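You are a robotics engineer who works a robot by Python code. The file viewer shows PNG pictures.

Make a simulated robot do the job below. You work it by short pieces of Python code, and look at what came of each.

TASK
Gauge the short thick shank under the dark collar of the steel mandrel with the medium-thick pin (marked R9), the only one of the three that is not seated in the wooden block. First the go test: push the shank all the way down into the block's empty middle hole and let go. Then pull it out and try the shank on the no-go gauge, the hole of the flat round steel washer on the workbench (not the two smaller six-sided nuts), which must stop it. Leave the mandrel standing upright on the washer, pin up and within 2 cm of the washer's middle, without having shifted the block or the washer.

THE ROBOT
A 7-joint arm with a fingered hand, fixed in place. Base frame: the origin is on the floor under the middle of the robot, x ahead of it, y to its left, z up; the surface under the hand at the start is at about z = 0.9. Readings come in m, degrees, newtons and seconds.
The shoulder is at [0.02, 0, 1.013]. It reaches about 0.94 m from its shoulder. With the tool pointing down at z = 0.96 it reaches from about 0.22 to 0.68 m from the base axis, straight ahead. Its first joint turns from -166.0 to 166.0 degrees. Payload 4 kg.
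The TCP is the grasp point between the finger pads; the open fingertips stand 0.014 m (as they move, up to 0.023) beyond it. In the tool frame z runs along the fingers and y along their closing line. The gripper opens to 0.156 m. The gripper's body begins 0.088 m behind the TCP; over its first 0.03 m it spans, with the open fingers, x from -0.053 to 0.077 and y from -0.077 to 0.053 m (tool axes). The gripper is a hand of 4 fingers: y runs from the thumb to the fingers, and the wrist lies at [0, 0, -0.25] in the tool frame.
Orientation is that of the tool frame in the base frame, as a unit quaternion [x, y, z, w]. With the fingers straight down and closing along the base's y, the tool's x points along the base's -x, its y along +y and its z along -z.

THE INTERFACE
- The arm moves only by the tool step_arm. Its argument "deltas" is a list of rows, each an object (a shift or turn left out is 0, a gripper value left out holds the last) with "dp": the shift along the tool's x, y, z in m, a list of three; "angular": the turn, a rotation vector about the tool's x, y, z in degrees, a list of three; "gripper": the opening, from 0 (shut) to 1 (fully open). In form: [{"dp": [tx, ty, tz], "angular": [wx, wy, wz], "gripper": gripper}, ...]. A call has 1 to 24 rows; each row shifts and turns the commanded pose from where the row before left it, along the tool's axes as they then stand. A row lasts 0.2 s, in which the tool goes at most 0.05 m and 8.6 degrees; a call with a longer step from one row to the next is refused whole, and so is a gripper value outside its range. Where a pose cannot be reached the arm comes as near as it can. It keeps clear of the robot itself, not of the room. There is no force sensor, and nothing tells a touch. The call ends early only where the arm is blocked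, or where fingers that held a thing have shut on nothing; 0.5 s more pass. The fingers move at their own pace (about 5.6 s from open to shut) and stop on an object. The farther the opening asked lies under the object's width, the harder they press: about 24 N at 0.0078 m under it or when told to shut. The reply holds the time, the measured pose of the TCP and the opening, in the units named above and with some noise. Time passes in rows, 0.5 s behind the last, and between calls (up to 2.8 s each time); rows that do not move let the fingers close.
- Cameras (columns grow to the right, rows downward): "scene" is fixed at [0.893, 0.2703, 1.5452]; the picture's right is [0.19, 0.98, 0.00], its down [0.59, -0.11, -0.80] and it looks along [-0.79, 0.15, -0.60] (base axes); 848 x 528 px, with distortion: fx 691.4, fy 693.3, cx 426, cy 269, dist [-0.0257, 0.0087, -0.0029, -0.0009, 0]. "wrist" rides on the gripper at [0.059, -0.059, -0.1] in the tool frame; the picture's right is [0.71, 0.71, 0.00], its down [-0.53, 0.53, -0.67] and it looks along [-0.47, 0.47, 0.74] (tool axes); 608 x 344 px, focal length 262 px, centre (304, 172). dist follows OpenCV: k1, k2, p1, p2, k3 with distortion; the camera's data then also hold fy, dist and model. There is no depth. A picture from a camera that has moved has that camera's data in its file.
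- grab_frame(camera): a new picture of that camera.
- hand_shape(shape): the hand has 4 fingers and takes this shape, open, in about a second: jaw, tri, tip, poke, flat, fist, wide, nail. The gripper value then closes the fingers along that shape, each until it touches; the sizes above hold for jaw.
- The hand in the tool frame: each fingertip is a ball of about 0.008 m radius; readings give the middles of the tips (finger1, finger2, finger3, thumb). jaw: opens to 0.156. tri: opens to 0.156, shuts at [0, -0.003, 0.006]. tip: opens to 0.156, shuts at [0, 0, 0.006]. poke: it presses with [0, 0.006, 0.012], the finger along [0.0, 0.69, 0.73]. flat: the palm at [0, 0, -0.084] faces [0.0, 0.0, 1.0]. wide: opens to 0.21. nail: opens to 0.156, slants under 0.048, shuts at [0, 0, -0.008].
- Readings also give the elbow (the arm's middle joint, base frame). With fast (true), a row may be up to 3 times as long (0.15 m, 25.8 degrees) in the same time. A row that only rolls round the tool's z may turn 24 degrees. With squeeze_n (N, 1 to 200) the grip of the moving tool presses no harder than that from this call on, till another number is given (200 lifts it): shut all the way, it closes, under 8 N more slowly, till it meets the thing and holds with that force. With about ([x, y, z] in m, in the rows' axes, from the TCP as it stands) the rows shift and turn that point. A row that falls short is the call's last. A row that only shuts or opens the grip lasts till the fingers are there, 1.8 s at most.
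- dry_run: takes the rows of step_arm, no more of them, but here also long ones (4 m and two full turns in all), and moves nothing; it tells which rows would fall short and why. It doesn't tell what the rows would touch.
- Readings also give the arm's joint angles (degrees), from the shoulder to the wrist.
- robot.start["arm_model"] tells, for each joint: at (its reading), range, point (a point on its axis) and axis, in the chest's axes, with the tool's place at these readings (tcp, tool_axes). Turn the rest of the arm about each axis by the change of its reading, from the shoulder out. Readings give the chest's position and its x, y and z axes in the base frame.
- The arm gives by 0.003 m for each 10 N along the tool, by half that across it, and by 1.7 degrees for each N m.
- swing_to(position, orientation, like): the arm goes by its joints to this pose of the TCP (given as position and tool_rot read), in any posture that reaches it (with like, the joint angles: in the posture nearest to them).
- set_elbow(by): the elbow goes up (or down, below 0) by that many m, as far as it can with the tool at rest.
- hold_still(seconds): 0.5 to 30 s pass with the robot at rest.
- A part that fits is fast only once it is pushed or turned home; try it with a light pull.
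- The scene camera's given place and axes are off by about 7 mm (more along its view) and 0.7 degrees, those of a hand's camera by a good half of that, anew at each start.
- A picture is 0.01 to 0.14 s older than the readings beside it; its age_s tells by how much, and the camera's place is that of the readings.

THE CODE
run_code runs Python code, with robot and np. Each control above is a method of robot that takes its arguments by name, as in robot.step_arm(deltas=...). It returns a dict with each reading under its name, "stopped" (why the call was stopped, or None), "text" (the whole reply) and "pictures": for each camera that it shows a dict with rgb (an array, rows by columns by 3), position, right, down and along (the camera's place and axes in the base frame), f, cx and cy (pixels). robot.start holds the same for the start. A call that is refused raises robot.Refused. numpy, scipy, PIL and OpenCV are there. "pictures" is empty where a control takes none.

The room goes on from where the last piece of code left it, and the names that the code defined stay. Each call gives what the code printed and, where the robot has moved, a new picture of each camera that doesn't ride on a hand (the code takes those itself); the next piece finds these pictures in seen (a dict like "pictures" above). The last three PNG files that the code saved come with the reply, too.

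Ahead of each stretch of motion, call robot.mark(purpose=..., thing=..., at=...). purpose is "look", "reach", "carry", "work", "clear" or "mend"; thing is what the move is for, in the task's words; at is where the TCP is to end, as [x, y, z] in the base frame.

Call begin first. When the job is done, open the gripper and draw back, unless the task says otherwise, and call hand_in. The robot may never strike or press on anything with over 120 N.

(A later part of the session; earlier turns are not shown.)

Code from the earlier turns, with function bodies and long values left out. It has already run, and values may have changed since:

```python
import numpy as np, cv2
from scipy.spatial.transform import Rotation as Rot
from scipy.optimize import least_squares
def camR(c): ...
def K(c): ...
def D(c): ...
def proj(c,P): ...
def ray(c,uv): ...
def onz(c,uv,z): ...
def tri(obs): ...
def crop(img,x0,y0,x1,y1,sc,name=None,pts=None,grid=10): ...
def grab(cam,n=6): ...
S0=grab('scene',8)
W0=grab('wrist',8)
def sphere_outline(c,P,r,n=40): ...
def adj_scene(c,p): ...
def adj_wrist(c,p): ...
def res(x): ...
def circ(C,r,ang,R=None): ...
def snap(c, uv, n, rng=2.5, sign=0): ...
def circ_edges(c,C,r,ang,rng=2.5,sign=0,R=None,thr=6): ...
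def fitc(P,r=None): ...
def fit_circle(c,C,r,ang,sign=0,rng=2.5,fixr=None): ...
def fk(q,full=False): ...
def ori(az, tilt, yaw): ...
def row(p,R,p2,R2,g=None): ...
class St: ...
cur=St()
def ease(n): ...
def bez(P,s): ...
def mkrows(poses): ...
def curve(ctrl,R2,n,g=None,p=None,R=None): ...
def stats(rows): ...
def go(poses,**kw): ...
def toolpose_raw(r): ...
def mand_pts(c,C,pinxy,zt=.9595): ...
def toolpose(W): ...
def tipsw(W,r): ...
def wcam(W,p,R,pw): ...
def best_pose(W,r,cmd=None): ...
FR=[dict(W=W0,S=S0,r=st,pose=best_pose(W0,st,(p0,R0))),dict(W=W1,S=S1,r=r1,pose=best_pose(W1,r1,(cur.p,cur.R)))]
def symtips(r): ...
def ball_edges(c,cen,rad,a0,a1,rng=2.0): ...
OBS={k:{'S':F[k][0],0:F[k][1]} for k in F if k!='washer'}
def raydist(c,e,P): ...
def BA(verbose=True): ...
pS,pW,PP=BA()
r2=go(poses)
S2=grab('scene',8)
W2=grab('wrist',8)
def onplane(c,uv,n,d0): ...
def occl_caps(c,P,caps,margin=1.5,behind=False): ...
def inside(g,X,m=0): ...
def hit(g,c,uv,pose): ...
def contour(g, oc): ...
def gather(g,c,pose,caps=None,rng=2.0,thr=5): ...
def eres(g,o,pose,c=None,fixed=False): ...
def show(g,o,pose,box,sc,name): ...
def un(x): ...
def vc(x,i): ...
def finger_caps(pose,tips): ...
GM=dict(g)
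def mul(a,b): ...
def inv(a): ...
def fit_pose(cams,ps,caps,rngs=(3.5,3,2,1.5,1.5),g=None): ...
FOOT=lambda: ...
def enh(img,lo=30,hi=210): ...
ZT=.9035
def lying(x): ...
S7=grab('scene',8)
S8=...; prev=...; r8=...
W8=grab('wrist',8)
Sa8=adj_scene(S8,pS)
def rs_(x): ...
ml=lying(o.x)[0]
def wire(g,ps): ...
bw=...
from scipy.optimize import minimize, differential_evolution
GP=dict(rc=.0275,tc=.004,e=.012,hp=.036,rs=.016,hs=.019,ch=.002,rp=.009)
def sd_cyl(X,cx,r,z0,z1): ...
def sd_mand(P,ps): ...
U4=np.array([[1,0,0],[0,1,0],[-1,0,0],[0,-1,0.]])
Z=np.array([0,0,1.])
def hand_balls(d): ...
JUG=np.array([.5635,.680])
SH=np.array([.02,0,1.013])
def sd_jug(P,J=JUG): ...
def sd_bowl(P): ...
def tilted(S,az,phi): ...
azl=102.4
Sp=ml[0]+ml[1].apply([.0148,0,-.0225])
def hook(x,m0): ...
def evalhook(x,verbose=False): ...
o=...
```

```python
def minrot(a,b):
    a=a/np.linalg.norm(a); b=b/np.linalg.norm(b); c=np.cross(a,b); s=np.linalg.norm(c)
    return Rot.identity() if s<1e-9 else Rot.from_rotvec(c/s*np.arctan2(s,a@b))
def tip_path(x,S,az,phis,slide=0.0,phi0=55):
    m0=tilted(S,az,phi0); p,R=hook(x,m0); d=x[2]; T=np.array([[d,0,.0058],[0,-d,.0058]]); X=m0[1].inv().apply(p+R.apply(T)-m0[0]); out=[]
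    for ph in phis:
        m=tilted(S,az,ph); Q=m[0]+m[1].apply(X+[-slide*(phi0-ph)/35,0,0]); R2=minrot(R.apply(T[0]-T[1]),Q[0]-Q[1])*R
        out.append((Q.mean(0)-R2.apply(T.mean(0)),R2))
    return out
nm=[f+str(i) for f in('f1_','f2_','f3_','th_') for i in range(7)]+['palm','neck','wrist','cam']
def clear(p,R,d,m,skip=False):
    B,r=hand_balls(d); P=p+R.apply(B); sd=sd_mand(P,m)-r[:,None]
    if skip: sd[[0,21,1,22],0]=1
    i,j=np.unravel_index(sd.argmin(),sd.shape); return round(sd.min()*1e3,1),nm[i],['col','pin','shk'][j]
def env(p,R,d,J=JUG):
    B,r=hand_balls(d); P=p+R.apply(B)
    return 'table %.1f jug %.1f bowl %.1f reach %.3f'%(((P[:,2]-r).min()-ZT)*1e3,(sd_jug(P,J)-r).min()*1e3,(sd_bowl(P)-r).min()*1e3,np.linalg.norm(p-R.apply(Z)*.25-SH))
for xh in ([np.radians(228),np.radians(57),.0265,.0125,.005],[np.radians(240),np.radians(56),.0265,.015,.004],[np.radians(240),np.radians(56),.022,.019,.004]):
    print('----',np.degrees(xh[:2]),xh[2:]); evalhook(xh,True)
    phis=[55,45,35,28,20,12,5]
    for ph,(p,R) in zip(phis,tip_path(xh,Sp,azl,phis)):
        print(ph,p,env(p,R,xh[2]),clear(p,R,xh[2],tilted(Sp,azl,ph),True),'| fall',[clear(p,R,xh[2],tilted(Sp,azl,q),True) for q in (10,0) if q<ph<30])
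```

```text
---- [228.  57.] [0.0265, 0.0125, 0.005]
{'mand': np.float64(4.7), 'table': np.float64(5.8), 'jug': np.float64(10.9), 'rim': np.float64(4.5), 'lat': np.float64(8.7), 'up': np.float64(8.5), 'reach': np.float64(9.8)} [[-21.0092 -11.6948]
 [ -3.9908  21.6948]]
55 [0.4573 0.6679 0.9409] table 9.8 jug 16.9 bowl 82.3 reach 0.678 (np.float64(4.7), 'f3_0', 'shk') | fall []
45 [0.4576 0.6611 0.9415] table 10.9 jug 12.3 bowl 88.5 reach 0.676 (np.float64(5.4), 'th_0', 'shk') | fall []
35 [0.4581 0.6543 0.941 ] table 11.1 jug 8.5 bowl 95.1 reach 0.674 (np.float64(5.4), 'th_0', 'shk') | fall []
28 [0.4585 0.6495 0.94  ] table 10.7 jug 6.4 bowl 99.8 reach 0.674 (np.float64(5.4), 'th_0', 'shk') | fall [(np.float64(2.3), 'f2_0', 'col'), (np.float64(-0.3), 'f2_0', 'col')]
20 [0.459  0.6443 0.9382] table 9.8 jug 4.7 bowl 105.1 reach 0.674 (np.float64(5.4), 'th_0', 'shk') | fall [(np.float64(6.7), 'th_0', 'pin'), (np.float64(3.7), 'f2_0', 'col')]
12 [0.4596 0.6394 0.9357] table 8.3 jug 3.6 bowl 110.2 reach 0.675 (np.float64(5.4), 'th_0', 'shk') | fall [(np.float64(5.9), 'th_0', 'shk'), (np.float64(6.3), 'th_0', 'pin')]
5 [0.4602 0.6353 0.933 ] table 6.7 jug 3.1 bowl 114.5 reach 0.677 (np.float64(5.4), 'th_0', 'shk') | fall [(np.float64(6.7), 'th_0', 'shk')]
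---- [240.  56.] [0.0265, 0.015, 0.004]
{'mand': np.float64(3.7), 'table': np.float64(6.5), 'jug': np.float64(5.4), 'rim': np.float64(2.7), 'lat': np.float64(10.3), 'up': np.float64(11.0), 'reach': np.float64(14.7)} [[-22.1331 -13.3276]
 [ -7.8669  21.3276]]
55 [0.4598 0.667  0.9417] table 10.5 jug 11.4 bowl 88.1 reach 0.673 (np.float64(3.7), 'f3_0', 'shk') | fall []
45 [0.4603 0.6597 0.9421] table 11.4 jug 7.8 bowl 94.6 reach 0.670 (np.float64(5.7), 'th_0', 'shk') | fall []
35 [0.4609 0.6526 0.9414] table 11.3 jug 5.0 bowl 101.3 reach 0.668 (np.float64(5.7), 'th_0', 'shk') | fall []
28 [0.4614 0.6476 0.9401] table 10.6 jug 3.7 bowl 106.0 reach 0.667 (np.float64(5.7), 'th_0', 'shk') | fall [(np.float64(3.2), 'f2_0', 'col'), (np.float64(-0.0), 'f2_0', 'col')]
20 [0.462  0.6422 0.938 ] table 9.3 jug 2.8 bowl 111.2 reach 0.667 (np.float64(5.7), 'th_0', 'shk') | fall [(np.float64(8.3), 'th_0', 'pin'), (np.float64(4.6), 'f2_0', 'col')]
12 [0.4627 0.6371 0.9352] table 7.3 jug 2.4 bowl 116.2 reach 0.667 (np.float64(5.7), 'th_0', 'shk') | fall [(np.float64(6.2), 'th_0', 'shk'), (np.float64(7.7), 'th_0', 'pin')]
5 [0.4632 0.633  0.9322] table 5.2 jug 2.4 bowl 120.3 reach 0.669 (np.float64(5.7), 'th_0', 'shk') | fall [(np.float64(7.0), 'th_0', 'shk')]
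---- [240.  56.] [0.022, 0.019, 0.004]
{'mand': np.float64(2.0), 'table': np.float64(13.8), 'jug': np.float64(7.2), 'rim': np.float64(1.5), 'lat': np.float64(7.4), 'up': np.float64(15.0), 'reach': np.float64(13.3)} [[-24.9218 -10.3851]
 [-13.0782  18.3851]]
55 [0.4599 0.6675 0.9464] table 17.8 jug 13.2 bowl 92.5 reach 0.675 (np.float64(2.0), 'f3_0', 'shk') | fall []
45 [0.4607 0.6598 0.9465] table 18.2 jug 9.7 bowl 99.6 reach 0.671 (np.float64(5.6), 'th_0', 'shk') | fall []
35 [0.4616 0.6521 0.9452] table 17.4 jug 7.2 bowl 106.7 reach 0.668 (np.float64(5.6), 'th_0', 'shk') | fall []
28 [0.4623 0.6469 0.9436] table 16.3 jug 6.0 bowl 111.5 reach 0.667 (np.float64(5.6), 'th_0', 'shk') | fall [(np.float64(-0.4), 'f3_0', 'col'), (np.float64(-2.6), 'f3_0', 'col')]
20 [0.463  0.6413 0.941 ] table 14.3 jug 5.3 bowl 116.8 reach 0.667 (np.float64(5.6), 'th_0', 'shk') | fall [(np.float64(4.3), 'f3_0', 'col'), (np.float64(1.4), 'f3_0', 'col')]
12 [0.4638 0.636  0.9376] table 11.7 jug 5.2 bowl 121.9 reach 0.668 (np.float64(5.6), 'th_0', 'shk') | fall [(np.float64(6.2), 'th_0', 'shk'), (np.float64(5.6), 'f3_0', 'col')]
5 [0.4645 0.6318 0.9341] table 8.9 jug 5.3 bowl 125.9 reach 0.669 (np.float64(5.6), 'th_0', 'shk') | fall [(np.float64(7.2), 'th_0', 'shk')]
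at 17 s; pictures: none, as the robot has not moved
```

```python
xh=[np.radians(219),np.radians(55),.0262,.0118,.006]; evalhook(xh,True)
phis=[55,45,35,28,20,15]
tp=tip_path(xh,Sp,azl,phis)
for ph,(p,R) in zip(phis,tp): print(ph,p,env(p,R,xh[2]),clear(p,R,xh[2],tilted(Sp,azl,ph),True),[clear(p,R,xh[2],tilted(Sp,azl,q),True) for q in (10,0) if q<ph<30])
pk,Rk=tp[0]; Pre=pk-Rk.apply([0,0,.05])+[0,0,.005]
print(env(Pre,Rk,.03),clear(Pre,Rk,.03,ml))
poses=curve([Pre-Rk.apply([0,0,.08]),Pre],Rk,16,g=.282)
print(stats(mkrows(poses)),min((sd_jug(p+R.apply(hand_balls(.03)[0]))-hand_balls(.03)[1]).min() for p,R,_ in poses))
dr=robot.dry_run(deltas=mkrows(poses+tp))['text']; print(dr)
if dr.startswith('every'):
    robot.mark(purpose='mend',thing='dropped steel mandrel (R9): tip it back onto its foot',at=pk.tolist())
    r9=go(poses); S9=grab('scene',8); W9=grab('wrist',8); pose9=best_pose(W9,r9,(cur.p,cur.R))
    Wa=wcam(W9,*pose9,pW)
    crop(W9['rgb'],0,0,608,344,2,'a.png',grid=50,pts=proj(Wa,circ([*JUG,.907],.0465,np.arange(0,360,5))))
    crop(W9['rgb'],220,20,390,170,7,'b.png',pts=proj(Wa,wire(GP,ml)))
```

```text
{'mand': np.float64(5.1), 'table': np.float64(5.2), 'jug': np.float64(15.8), 'rim': np.float64(4.8), 'lat': np.float64(6.7), 'up': np.float64(7.8), 'reach': np.float64(12.4)} [[-21.6384  -9.698 ]
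 [ -1.9616  21.698 ]]
55 [0.455  0.6683 0.9408] table 9.2 jug 21.8 bowl 77.4 reach 0.676 (np.float64(5.1), 'f3_0', 'shk') []
45 [0.4553 0.6617 0.9413] table 10.2 jug 17.3 bowl 84.4 reach 0.673 (np.float64(5.3), 'th_0', 'shk') []
35 [0.4556 0.655  0.9408] table 10.4 jug 13.0 bowl 91.5 reach 0.672 (np.float64(5.3), 'th_0', 'shk') []
28 [0.4559 0.6504 0.9398] table 10.1 jug 10.7 bowl 96.3 reach 0.671 (np.float64(5.3), 'th_0', 'shk') [(np.float64(2.0), 'f2_0', 'col'), (np.float64(-0.2), 'f2_0', 'col')]
20 [0.4564 0.6453 0.9381] table 9.3 jug 8.7 bowl 101.8 reach 0.671 (np.float64(5.3), 'th_0', 'shk') [(np.float64(6.0), 'th_0', 'pin'), (np.float64(3.3), 'f2_0', 'col')]
15 [0.4567 0.6422 0.9366] table 8.6 jug 7.8 bowl 105.1 reach 0.671 (np.float64(5.3), 'th_0', 'shk') [(np.float64(6.5), 'th_0', 'shk'), (np.float64(5.1), 'th_0', 'pin')]
table 53.0 jug 38.2 bowl 101.6 reach 0.661 (np.float64(40.5), 'th_0', 'col')
(np.float64(0.03297817450351035), np.float64(5.182387142090793)) 0.03824269870306474
every row is in reach
fingertips at the last pose, as now bent (base frame): [[0.467, 0.648, 0.935], [0.464, 0.637, 0.929], [0.451, 0.639, 0.927], [0.455, 0.65, 0.933]]
time: 20.7
position: [0.4319, 0.6484, 0.9882]
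tool_rot: [0.886, 0.353, 0.288, -0.089]
width: 0.0442
shape: jaw
fingertips: [[0.03, -0.0008, 0.0068], [0.0002, 0.0298, 0.0073], [-0.0301, 0.0001, 0.0065], [0.0008, -0.0303, 0.0054]]
joint angles: [-40.0, 57.1, 54.1, 49.2, 113.1, -62.4, -49.5]
elbow: [0.2195, 0.2075, 1.1705]
joints allow a turn about the tool's z of: [230.0, -120.0]
chest position: [-0.0002, -0.0009, 1.0128]
chest axes: [[1.0, 0.0, 0.0], [0.0, 1.0, 0.0], [0.0, 0.0, 1.0]]
stopped None err mm [-0.8619 -1.8391  1.4615] deg [-0.0506 -0.1432  0.0804]
cam [ 0.9574 -0.5163  0.7574] [ 0.1304 -0.1643  0.1742]
read [-0.8619 -1.8391  1.4615] [-0.0506 -0.1432  0.0804]
fk [-0.0147 -1.6872  0.8947] [ 0.0366 -0.1978  0.1647]
at 21 s; pictures: scene, a.png, b.png
```

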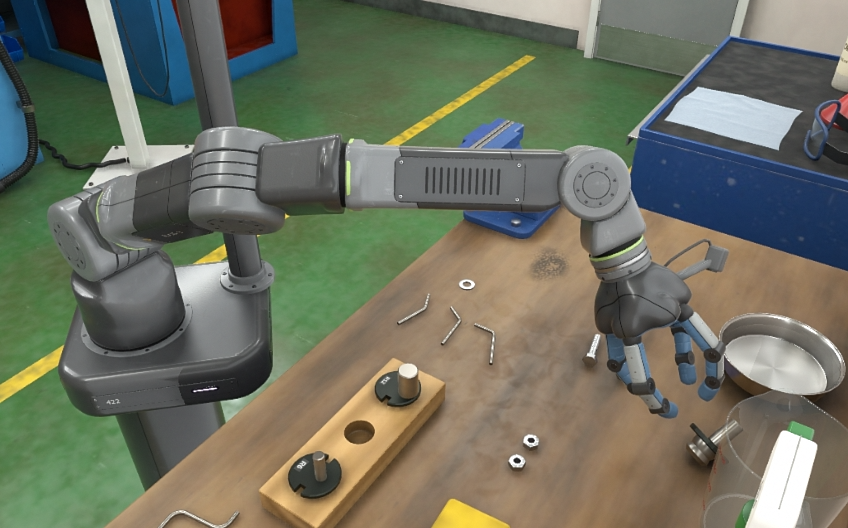

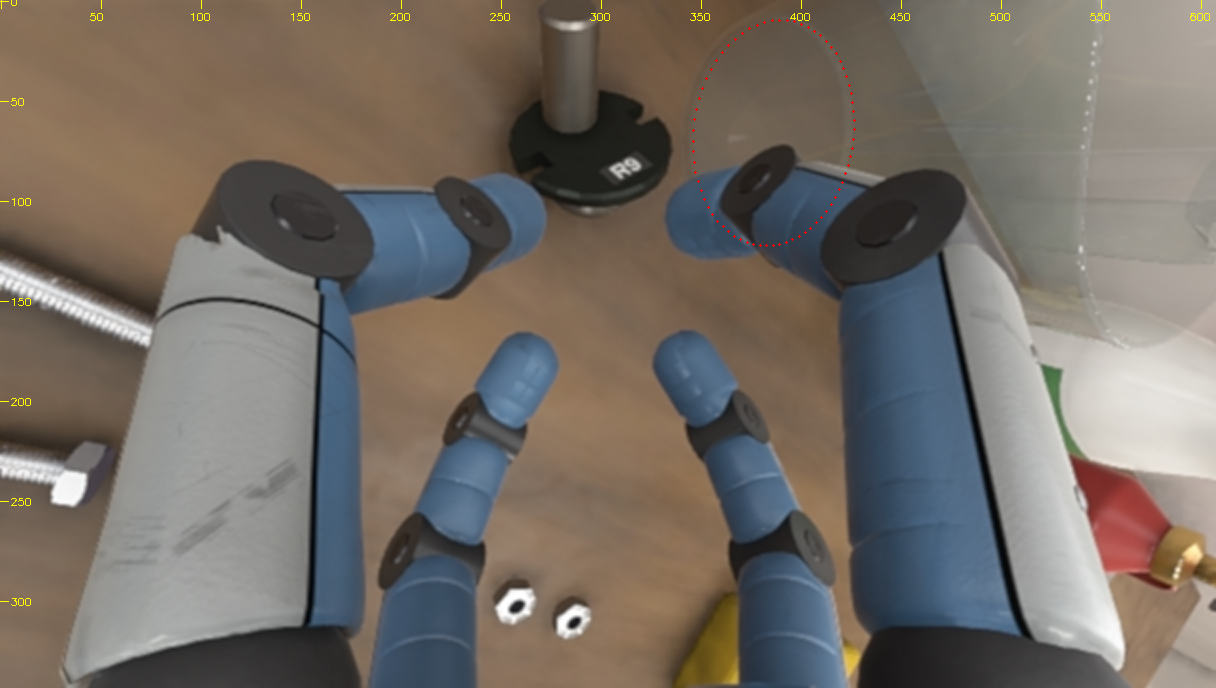

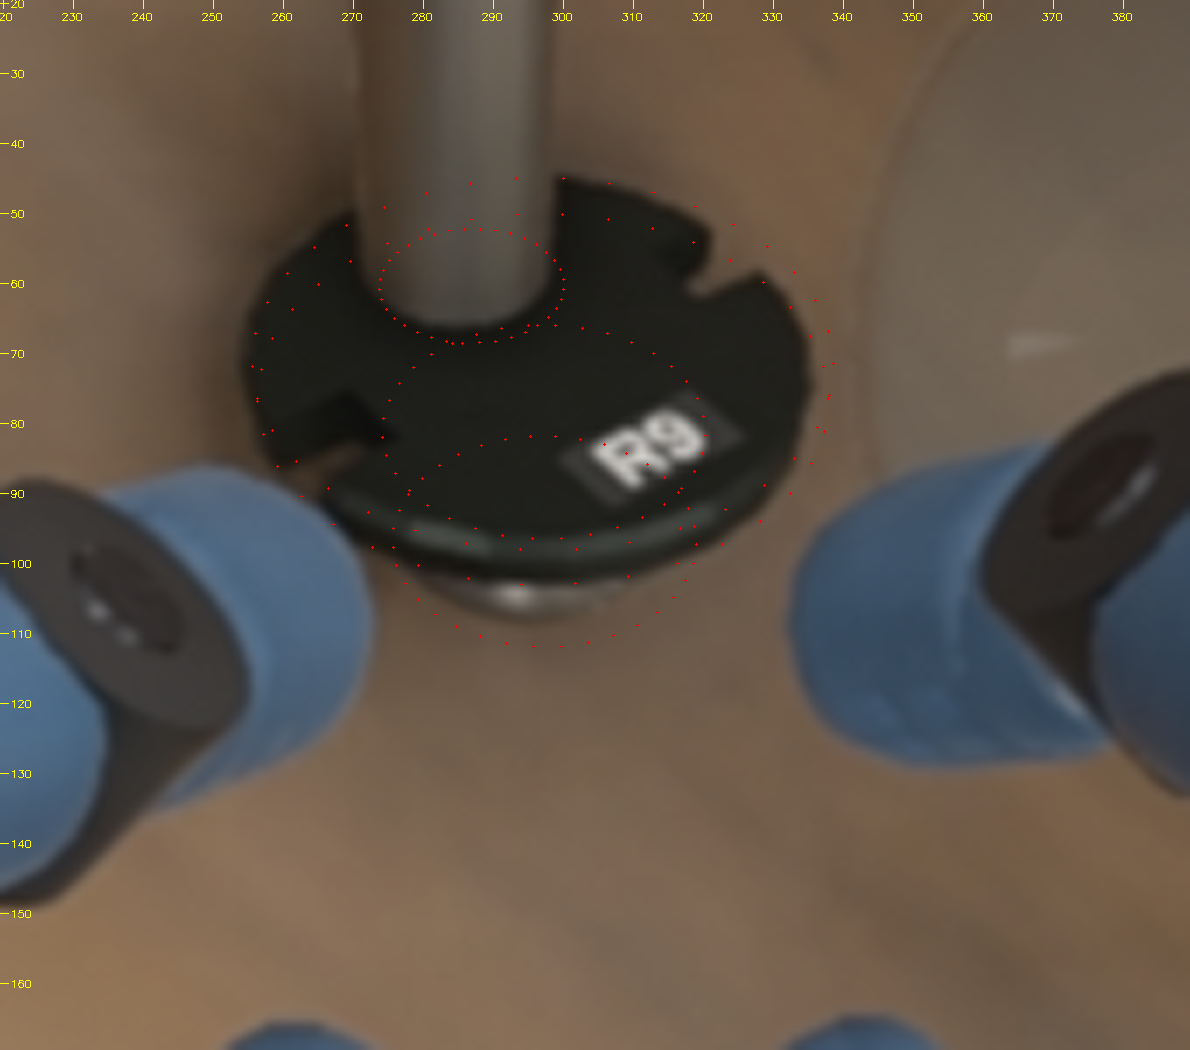

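```python
cur.p=cur.p+[0,-.001,.0008]; cur.R=Rot.from_rotvec(np.radians([.03,-.15,.14]))*cur.R
def dark_centre(c,uv,r=3):
    g_=c['fl'].mean(2); u,v=uv
    for i in range(5):
        ys,xs=np.mgrid[max(0,int(v)-8):int(v)+9,int(u)-8:int(u)+9]; m=(np.hypot(xs-u,ys-v)<r); w=np.clip(170-g_[ys,xs],0,None)*m; u,v=(w*xs).sum()/w.sum(),(w*ys).sum()/w.sum()
    return (u,v)
pose6=best_pose(W8,r8)
FR+= [dict(W=W2,S=S2,r=r2,pose=best_pose(W2,r2)),dict(W=W8,S=S8,r=r8,pose=pose6),dict(W=W9,S=S9,r=r9,pose=pose9)]
def auto_tips(f,useW=True):
    f['tips']=symtips(f['r']); p,R=f['pose']; t=p+R.apply(f['tips']); caps=finger_caps(f['pose'],f['tips'])
    for key,c in (('tipS',adj_scene(f['S'],pS)),('tipW',wcam(f['W'],p,R,pW))):
        f[key]={}
        for i in range(4):
            cen=proj(c,t[i])[0]; nx=proj(c,t[i]+R.apply(U4[i]-Z)*.005)[0]-cen; a=np.degrees(np.arctan2(-nx[1],-nx[0]))
            ol=sphere_outline(c,t[i],.0083,36); n=ol-cen; n/=np.linalg.norm(n,axis=1)[:,None]; m=n@(-nx/np.linalg.norm(nx))>.5
            P=c['position']+ray(c,ol)*np.linalg.norm(t[i]-c['position']); m&=~occl_caps(c,P,caps[:6*i]+caps[6*i+2:],1.5,True)
            if m.any(): e,s=snap(c,ol[m],n[m],2.0); f[key][i]=e[s>6]
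auto_tips(FR[2]); auto_tips(FR[4]); FR[3]['tips']=np.array(r8['fingertips'])
OBS['R9'][2]=(319.3,165.3)
OBS['nutA'].update({'S':dark_centre(S0,(516.6,460.2),4),0:dark_centre(W0,(211,159.6),3),3:dark_centre(W8,(370,46.5),5),4:dark_centre(W9,(287,311),4.5)})
OBS['nutB'].update({'S':dark_centre(S0,(530.6,440),4),0:dark_centre(W0,(232.6,159.4),3),3:dark_centre(W8,(379,4.5),5),4:dark_centre(W9,(258,303),4.5)})
OBS['R12'][3]=(229,83.5)
print(OBS['nutA'],OBS['nutB'])
pS,pW,PP=BA()
for k in ['R9','R12','R6','c1','c2','nutA','nutB']: print(k,PP[k])
T9=FR[4]['fit']; print((T9[0]-cur.p)*1e3)
GM.update(rs=.0155,hs=.0172)
m9,obs=fit_pose([adj_scene(S9,pS),wcam(W9,*T9,pW)],ml,finger_caps(T9,r9['fingertips']))
show(GM,obs[0],m9,(675,405,755,475),12,'a.png'); show(GM,obs[1],m9,(240,0,350,120),8,'b.png')
```

```text
{'S': (np.float64(516.7158546821615), np.float64(460.15813304644917)), 0: (np.float64(210.78652655822657), np.float64(159.9486109111847)), 3: (np.float64(369.9531184165905), np.float64(46.58611228149503)), 4: (np.float64(286.75142497393756), np.float64(311.01038437064216))} {'S': (np.float64(530.7364187729391), np.float64(439.85985371059695)), 0: (np.float64(232.3292641802118), np.float64(159.8578943818709)), 3: (np.float64(379.48766024567897), np.float64(4.971109275834617)), 4: (np.float64(257.987827971584), np.float64(303.0188381842662))}
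cost 58.91254170404453 424 S [-0.0018  0.0011 -0.0048] [ 0.4169 -0.0856 -0.4851] W [-0.0001  0.0028  0.005 ] [0.1973 0.2756 0.1846] zwire 0.9043319084920826 rtip 0.008234068725546339
[[ 0.0593 -0.1608 -0.1024]
 [ 0.5087 -0.0555 -0.5437]
 [ 0.1134 -0.2367 -0.0051]
 [-0.4757  0.5196  0.1536]
 [-0.1748 -0.0454  0.567 ]]
R9 [0.2196 0.7652 0.9606]
R12 [0.3326 0.3679 0.9736]
R6 [0.434  0.2582 0.9738]
c1 [0.2633 0.3612 0.9295]
c2 [0.3192 0.416  0.9296]
nutA [0.4316 0.4733 0.9091]
nutB [0.407  0.4978 0.9089]
[-0.1479 -0.3929  0.8048]
collar [0.4619 0.6899 0.9256] axis [-0.1476  0.7354  0.6614] tilt 48.6 yaw 106.3 foot [0.4651 0.6743 0.9115] 
  sd [0.3261 0.3015 0.4325] [0.2046 0.5187 0.3713] dcam [-0.1275  0.0515 -0.3473] rms 0.60 [127, 60]
at 21 s; pictures: a.png, b.png
```

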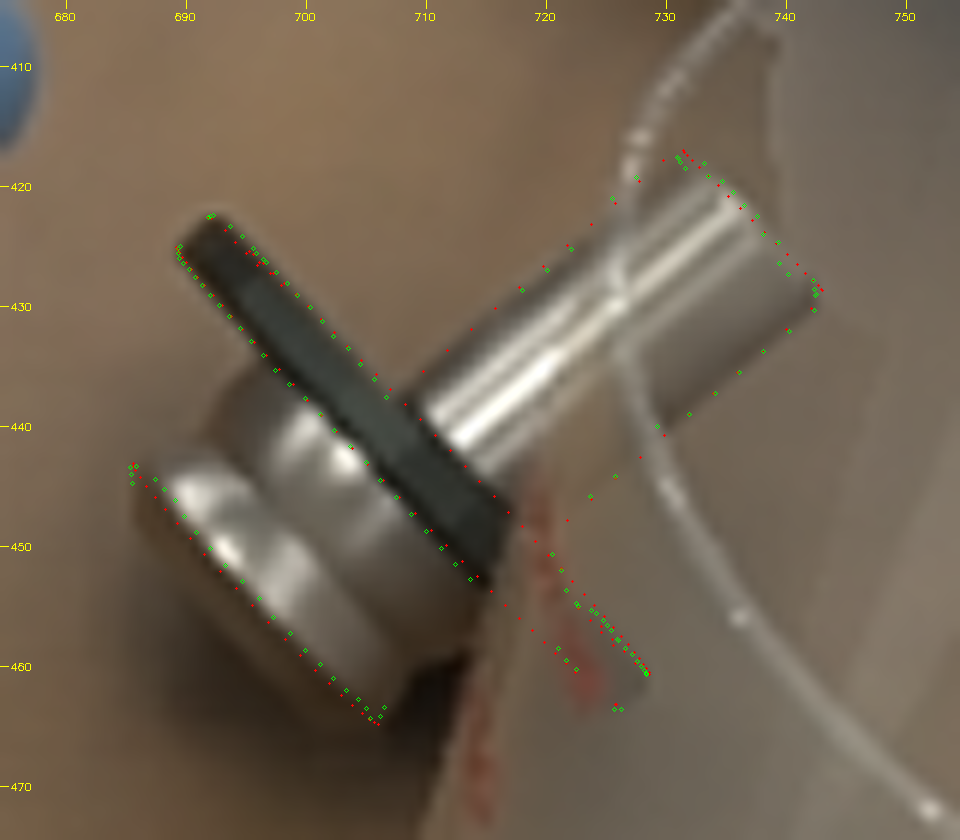

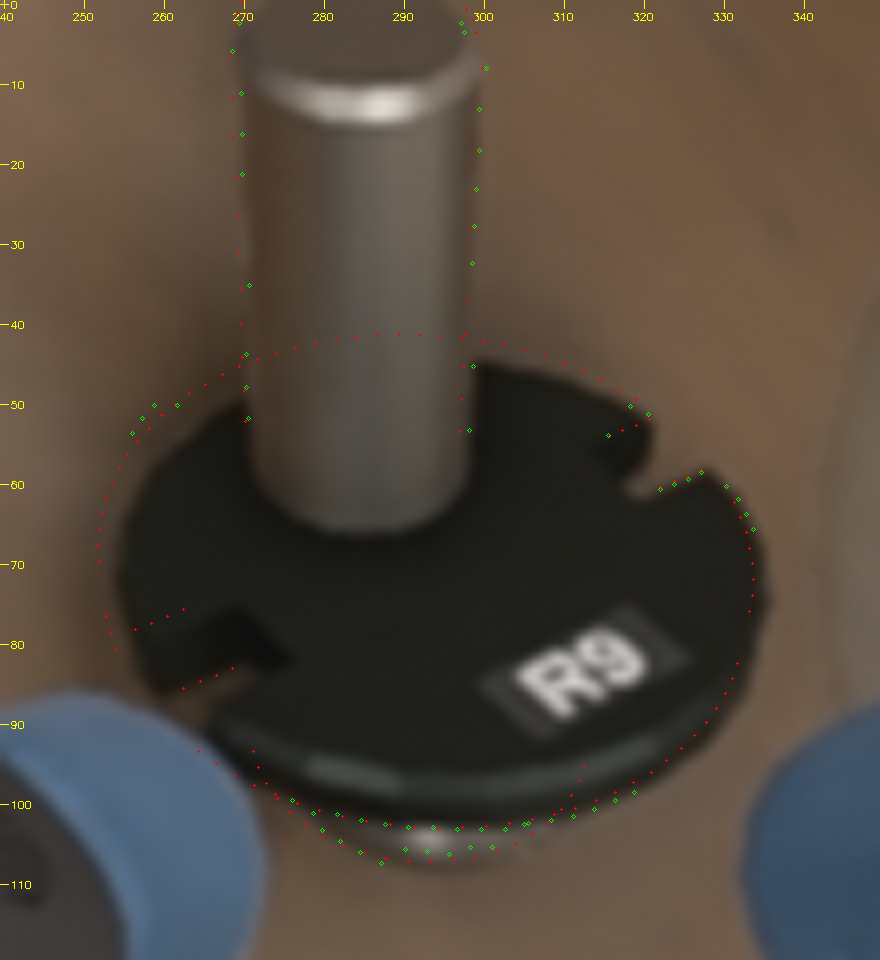

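```python
Sa=adj_scene(S9,pS); Wa=wcam(W9,*T9,pW); caps=finger_caps(T9,r9['fingertips']); ps=(ml[0]+[-.001,0,0],ml[1])
for rg in (3,2.5,1.5,1.5):
    ob=gather(GM,Wa,ps,caps,rg); f=lambda x:(ps[0]+x[:3],Rot.from_rotvec(x[3:6])*ps[1])
    def rr(x):
        q=f(x); P=q[0]+q[1].apply([[GM['e'],0,GM['hp']],[0,0,-.002],FOOT()])
        return np.r_[eres(GM,ob,q,Wa,True)/.6,(proj(Sa,P)-[(737.4,423.6),(708.7,443.2),(696,454)]).ravel()/.4]
    o=least_squares(rr,np.zeros(6),x_scale=1e-3,loss='soft_l1'); ps=f(o.x)
    ax=ps[1].apply(Z); print(ps[0],ax,np.degrees(np.arccos(ax[2])),np.degrees(np.arctan2(ax[1],ax[0])),len(ob['e']),np.std(o.fun),o.fun[-6:])
m9=ps; show(GM,ob,m9,(240,0,350,120),8,'b.png'); print('lowest',wire(GP,m9)[:72,2].min(),(m9[0]+m9[1].apply(circ([0,0,-.0212],.016,np.arange(360))))[:,2].min())
```

```text
[0.4632 0.6888 0.9256] [-0.1518  0.7672  0.6232] 51.45307591847676 101.19322179890882 107 0.841251667071814 [-0.9032  1.0992 -0.8028  0.9254 -2.1528  1.4577]
[0.4632 0.6888 0.9255] [-0.1529  0.7652  0.6254] 51.29053439779585 101.29648160573896 112 0.8549178365647516 [-0.8797  1.0886 -0.6636  1.1445 -1.936   1.7563]
[0.4632 0.6888 0.9256] [-0.1501  0.7654  0.6258] 51.26219553573864 101.09699796177004 112 0.7339405039379561 [-0.7436  1.0413 -0.6386  1.023  -1.9828  1.5565]
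[0.4632 0.6888 0.9256] [-0.1508  0.7654  0.6256] 51.2743432079379 101.14375818332233 112 0.7292387201109535 [-0.7509  1.0401 -0.6456  1.0092 -1.9745  1.5602]
lowest 0.9016543442970041 0.8998249337112932
at 21 s; pictures: b.png
```

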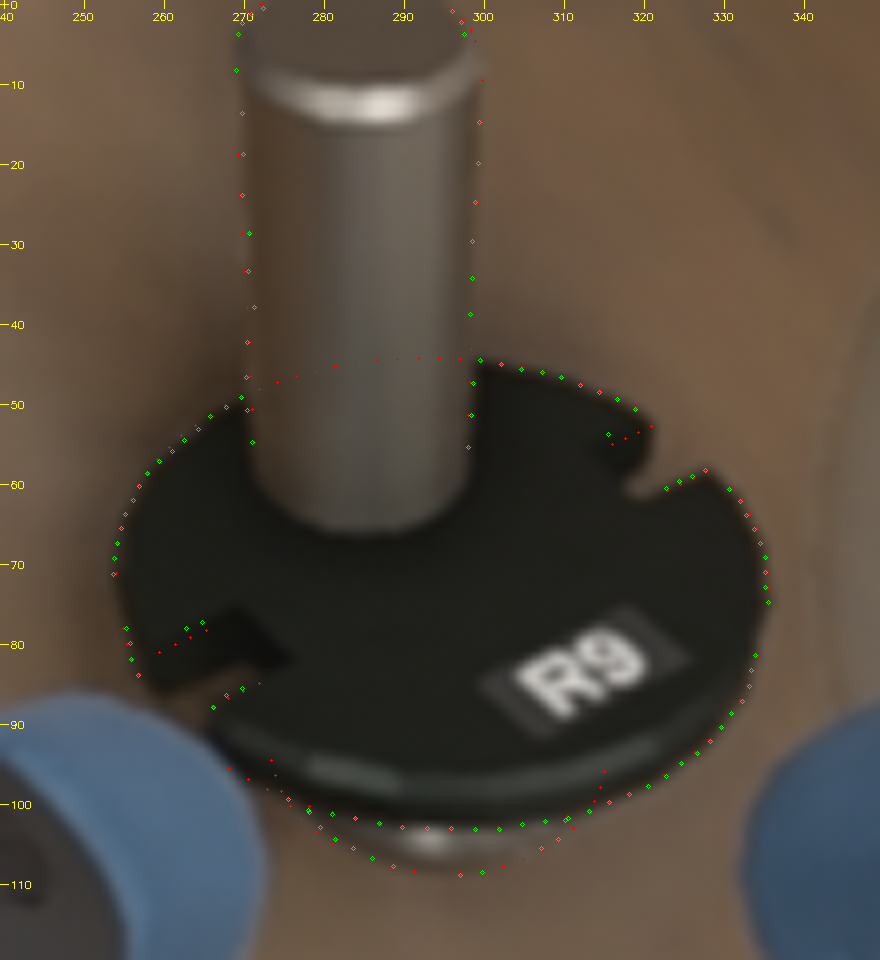

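```python
ZT=.902; azl=101.3; cur.p=cur.p+[0,-.0002,.0004]
Sp=np.array([.4632,.6888,.9263])-tilted(np.zeros(3),azl,53)[0]; print(Sp)
phis=[53,50,45,39,33,27,22,18,15]
tp=tip_path(xh,Sp,azl,phis,phi0=53)
m0=tilted(Sp,azl,53); pk,Rk=tp[0]; pk2=pk+m0[1].apply(Z)*.002
poses=curve([pk2-Rk.apply([0,0,.02]),pk2],Rk,7)
for p,R,_ in poses[2:]: print(env(p,R,.03),clear(p,R,.03,m9))
for ph,(p,R) in zip(phis,tp): print(ph,env(p,R,xh[2]),clear(p,R,xh[2],tilted(Sp,azl,ph),True))
robot.mark(purpose='mend',thing='dropped steel mandrel (R9): tip it back onto its foot',at=pk2.tolist())
r10=go(poses); S10=grab('scene',6); W10=grab('wrist',6); pose10=best_pose(W10,r10,(cur.p,cur.R))
Wa=wcam(W10,cur.p,cur.R,pW)
crop(W10['rgb'],200,20,400,220,5,'a.png',pts=proj(Wa,wire(GP,m9)[:72]))
crop(S10['rgb'],630,340,780,490,7,'b.png');
```

```text
[0.465  0.6799 0.9009]
table 33.1 jug 29.3 bowl 87.0 reach 0.666 (np.float64(21.0), 'th_0', 'col')
table 22.3 jug 25.0 bowl 80.5 reach 0.670 (np.float64(12.1), 'th_0', 'col')
table 14.0 jug 21.5 bowl 76.4 reach 0.674 (np.float64(7.3), 'th_0', 'col')
table 8.9 jug 19.3 bowl 74.2 reach 0.676 (np.float64(5.5), 'th_0', 'col')
table 7.2 jug 18.6 bowl 73.0 reach 0.676 (np.float64(4.9), 'th_0', 'col')
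53 table 8.2 jug 20.4 bowl 76.5 reach 0.675 (np.float64(5.3), 'th_0', 'shk')
50 table 8.5 jug 19.2 bowl 78.6 reach 0.674 (np.float64(5.3), 'th_0', 'shk')
45 table 8.9 jug 16.9 bowl 82.2 reach 0.673 (np.float64(5.3), 'th_0', 'shk')
39 table 9.1 jug 14.4 bowl 86.8 reach 0.672 (np.float64(5.3), 'th_0', 'shk')
33 table 9.0 jug 12.2 bowl 91.4 reach 0.671 (np.float64(5.3), 'th_0', 'shk')
27 table 8.7 jug 10.4 bowl 95.5 reach 0.670 (np.float64(5.3), 'th_0', 'shk')
22 table 8.3 jug 9.3 bowl 98.9 reach 0.669 (np.float64(5.3), 'th_0', 'shk')
18 table 7.8 jug 8.5 bowl 101.6 reach 0.669 (np.float64(5.3), 'th_0', 'shk')
15 table 7.3 jug 8.1 bowl 103.7 reach 0.670 (np.float64(5.3), 'th_0', 'shk')
time: 22.4
position: [0.4568, 0.6697, 0.9383]
tool_rot: [0.893, 0.337, 0.282, -0.093]
width: 0.0442
shape: jaw
fingertips: [[0.03, -0.0008, 0.0068], [0.0002, 0.0298, 0.0073], [-0.0301, 0.0001, 0.0065], [0.0008, -0.0303, 0.0054]]
joint angles: [-45.0, 66.2, 52.6, 37.1, 111.8, -61.4, -52.1]
elbow: [0.2155, 0.2357, 1.1241]
joints allow a turn about the tool's z of: [230.0, -120.0]
chest position: [-0.0002, -0.0009, 1.0128]
chest axes: [[1.0, 0.0, 0.0], [0.0, 1.0, 0.0], [0.0, 0.0, 1.0]]
stopped None err mm [ 1.6784  0.1309 -1.1866] deg [-0.2677  0.3466 -0.0868]
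cam [ 0.8253  1.3375 -1.3991] [-0.1159  0.3238 -0.0413]
read [ 1.6784  0.1309 -1.1866] [-0.2677  0.3466 -0.0868]
fk [ 0.2252  0.3859 -1.1479] [-0.208   0.2961 -0.0002]
at 22 s; pictures: scene, a.png, b.png
```

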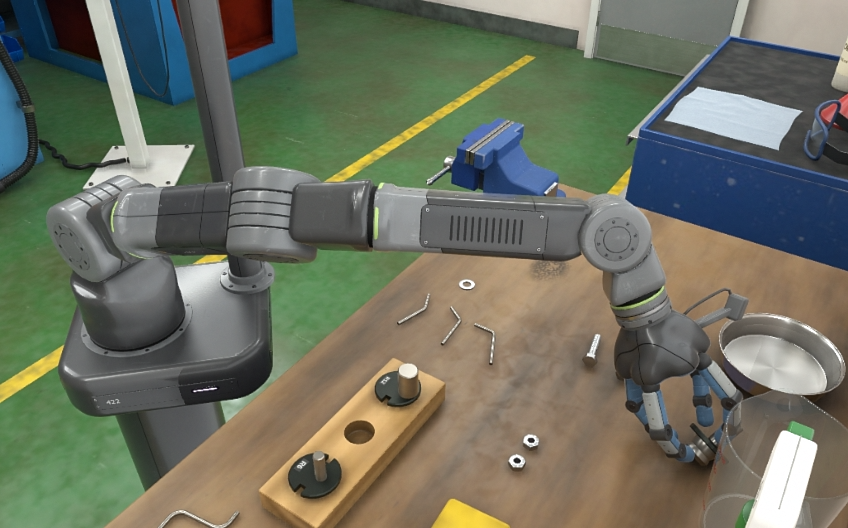

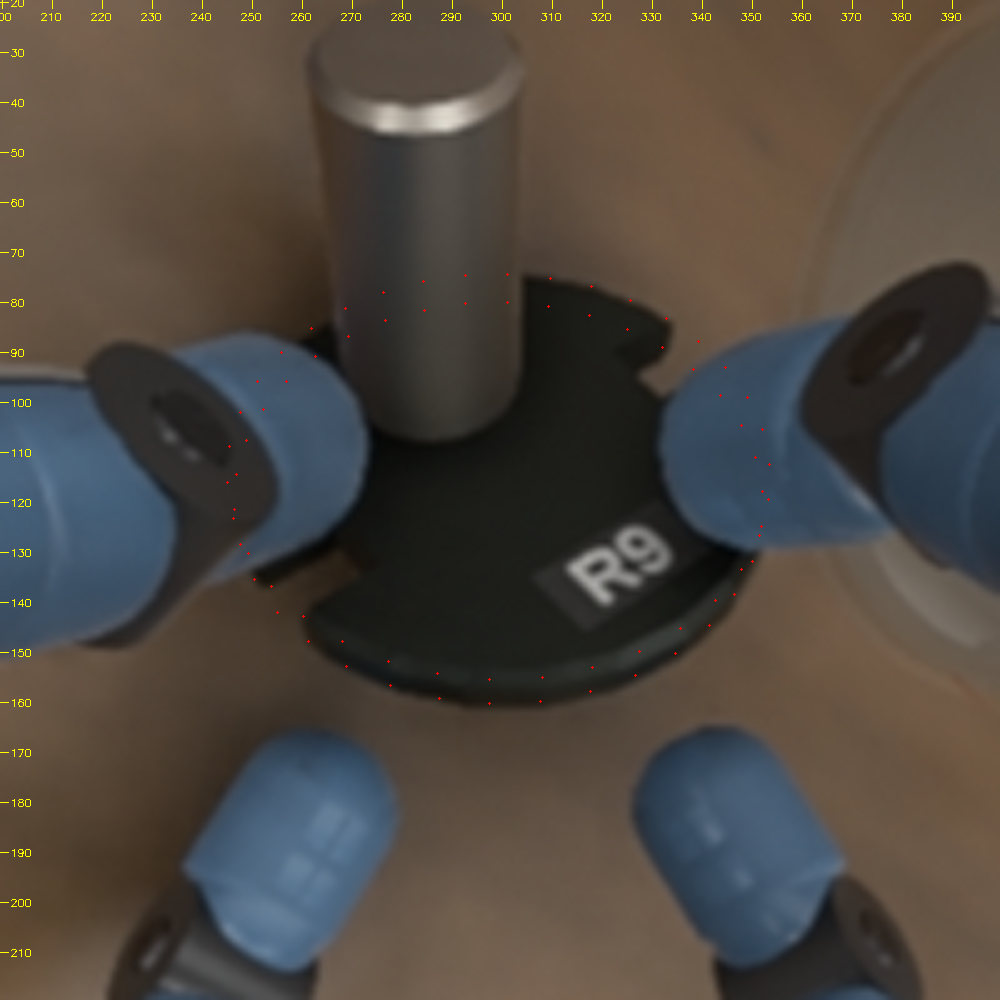

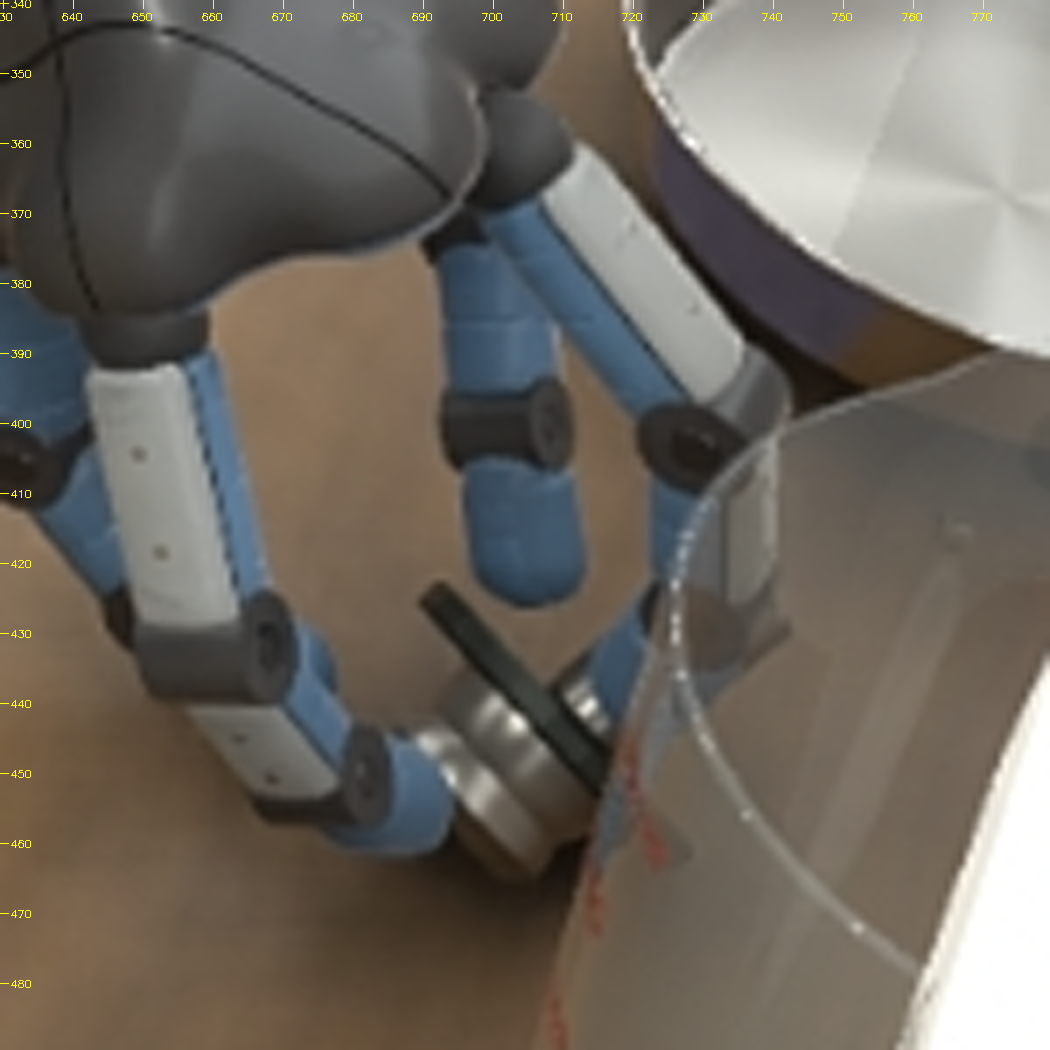

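```python
cur.p=cur.p+[.0005,.0004,-.0007]; cur.R=Rot.from_rotvec(np.radians([-.1,.17,-.03]))*cur.R
phis=[53,51,48,44,40,36,32,28,24,21,18,16,15]
tp=tip_path(xh,Sp,azl,phis,phi0=53)
robot.mark(purpose='mend',thing='dropped steel mandrel (R9): tip it back onto its foot',at=tp[-1][0].tolist())
r11=go([(p,R,.233) for p,R in tp]); S11=grab('scene',6); W11=grab('wrist',6); pose11=best_pose(W11,r11,(cur.p,cur.R))
Wa=wcam(W11,*pose11,pW); mu=tilted(Sp,azl,0)
crop(W11['rgb'],200,40,400,240,5,'a.png',pts=proj(Wa,wire(GP,mu)))
crop(S11['rgb'],620,350,770,500,7,'b.png',pts=proj(Sa,wire(GP,mu)));
```

```text
time: 25.3
position: [0.456, 0.6433, 0.9349]
tool_rot: [0.941, 0.225, 0.188, -0.171]
width: 0.0358
shape: jaw
fingertips: [[0.0256, 0.0007, 0.006], [-0.0004, 0.0256, 0.006], [-0.0258, -0.0004, 0.0052], [-0.0003, -0.0274, 0.0068]]
joint angles: [-36.1, 64.8, 58.6, 43.3, 120.4, -61.1, -42.6]
elbow: [0.2455, 0.2026, 1.1331]
joints allow a turn about the tool's z of: [220.0, -130.0]
chest position: [-0.0002, -0.0009, 1.0128]
chest axes: [[1.0, 0.0, 0.0], [0.0, 1.0, 0.0], [0.0, 0.0, 1.0]]
stopped None err mm [-0.5992  0.0487  0.9836] deg [ 0.1024 -0.0275 -0.3331]
cam [0.6007 0.7969 1.7636] [ 0.1401 -0.0941 -0.4154]
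read [-0.5992  0.0487  0.9836] [ 0.1024 -0.0275 -0.3331]
fk [-0.9184  0.2685  0.791 ] [ 0.0773 -0.0541 -0.3127]
at 25 s; pictures: scene, a.png, b.png
```

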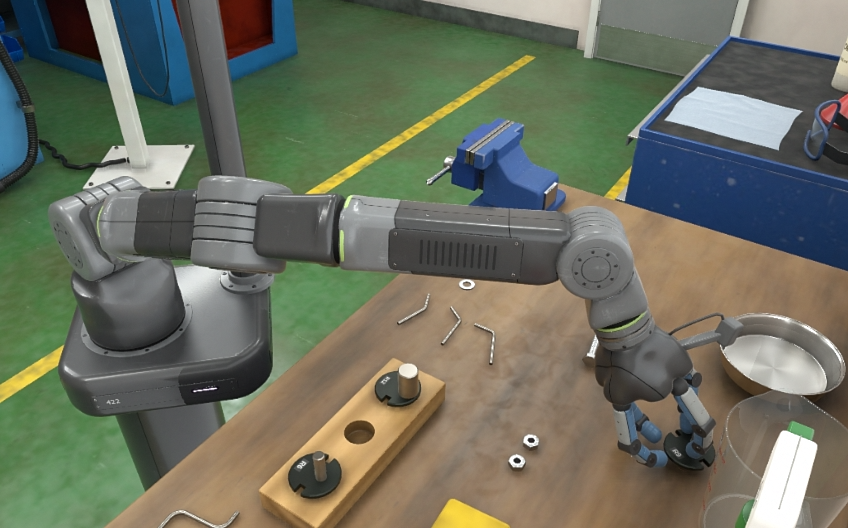

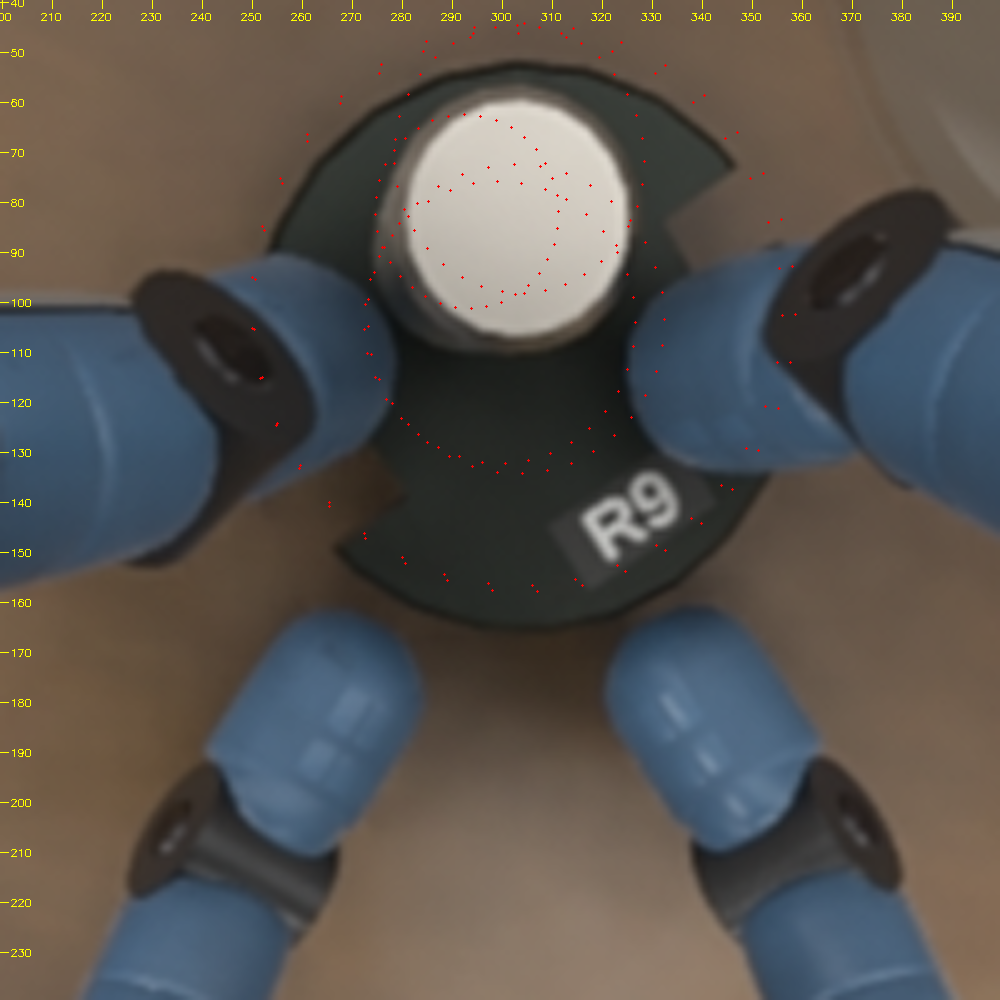

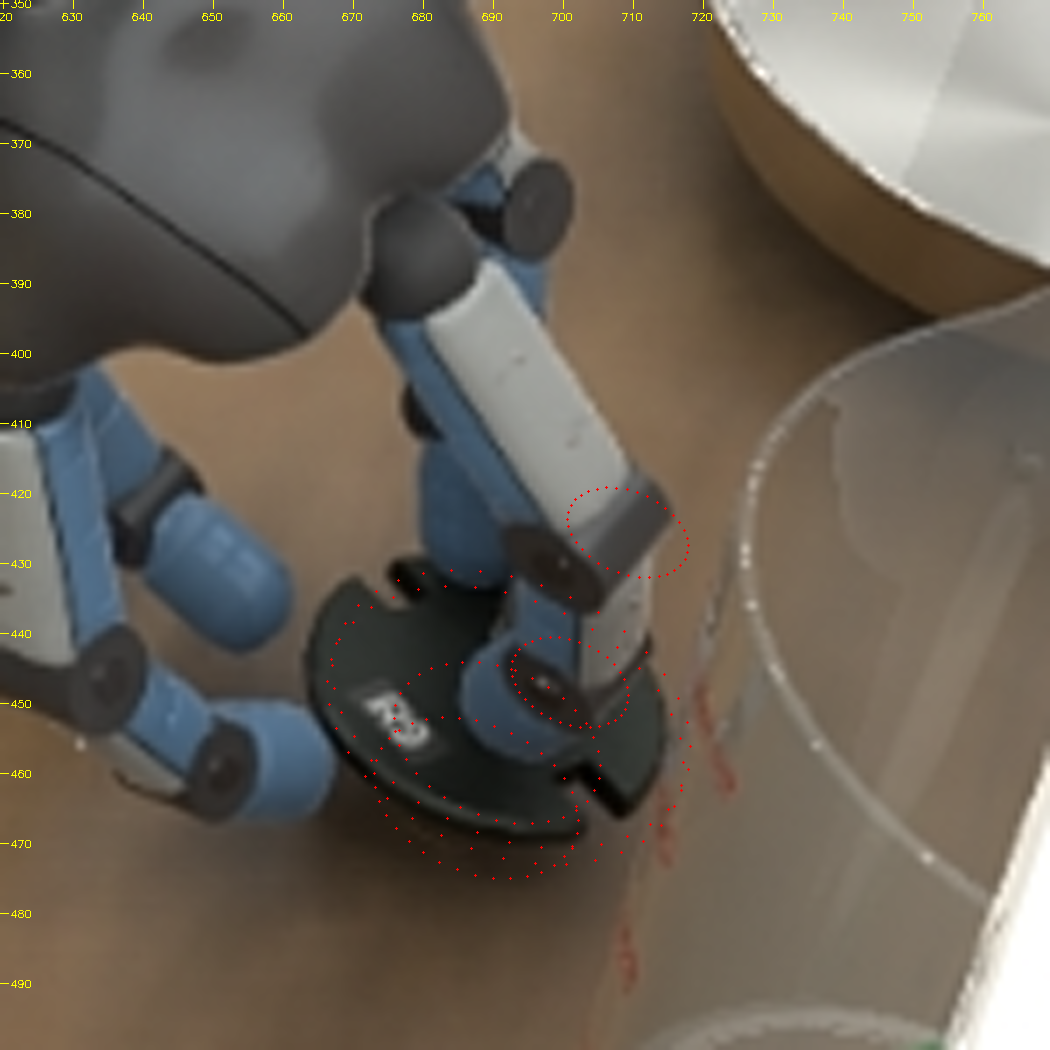

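```python
T11=pose11; Sa=adj_scene(S11,pS); Wa=wcam(W11,*T11,pW)
c_=onz(Wa,(305,108.5),.925)[0]; pn=onz(Wa,(303,83),.961)[0]; print(c_,pn)
init=(c_,Rot.from_euler('z',np.arctan2(*(pn-c_)[1::-1])))
m11,obs=fit_pose([Sa,Wa],init,finger_caps(T11,r11['fingertips']))
show(GM,obs[0],m11,(655,410,730,480),12,'a.png'); show(GM,obs[1],m11,(245,45,365,170),8,'b.png')
print(m11[0]+m11[1].apply([GM['e'],0,.02]))
```

```text
[0.4665 0.6635 0.925 ] [0.4637 0.6737 0.961 ]
collar [0.466  0.6616 0.9267] axis [-0.014   0.0045  0.9999] tilt 0.8 yaw 103.6 foot [0.4663 0.6615 0.9055] 
  sd [0.3452 0.3252 0.5164] [0.1057 0.1545 0.3304] dcam [-0.2471 -0.2143  0.5509] rms 0.41 [60, 97]
[0.4629 0.6733 0.9466]
at 25 s; pictures: a.png, b.png
```

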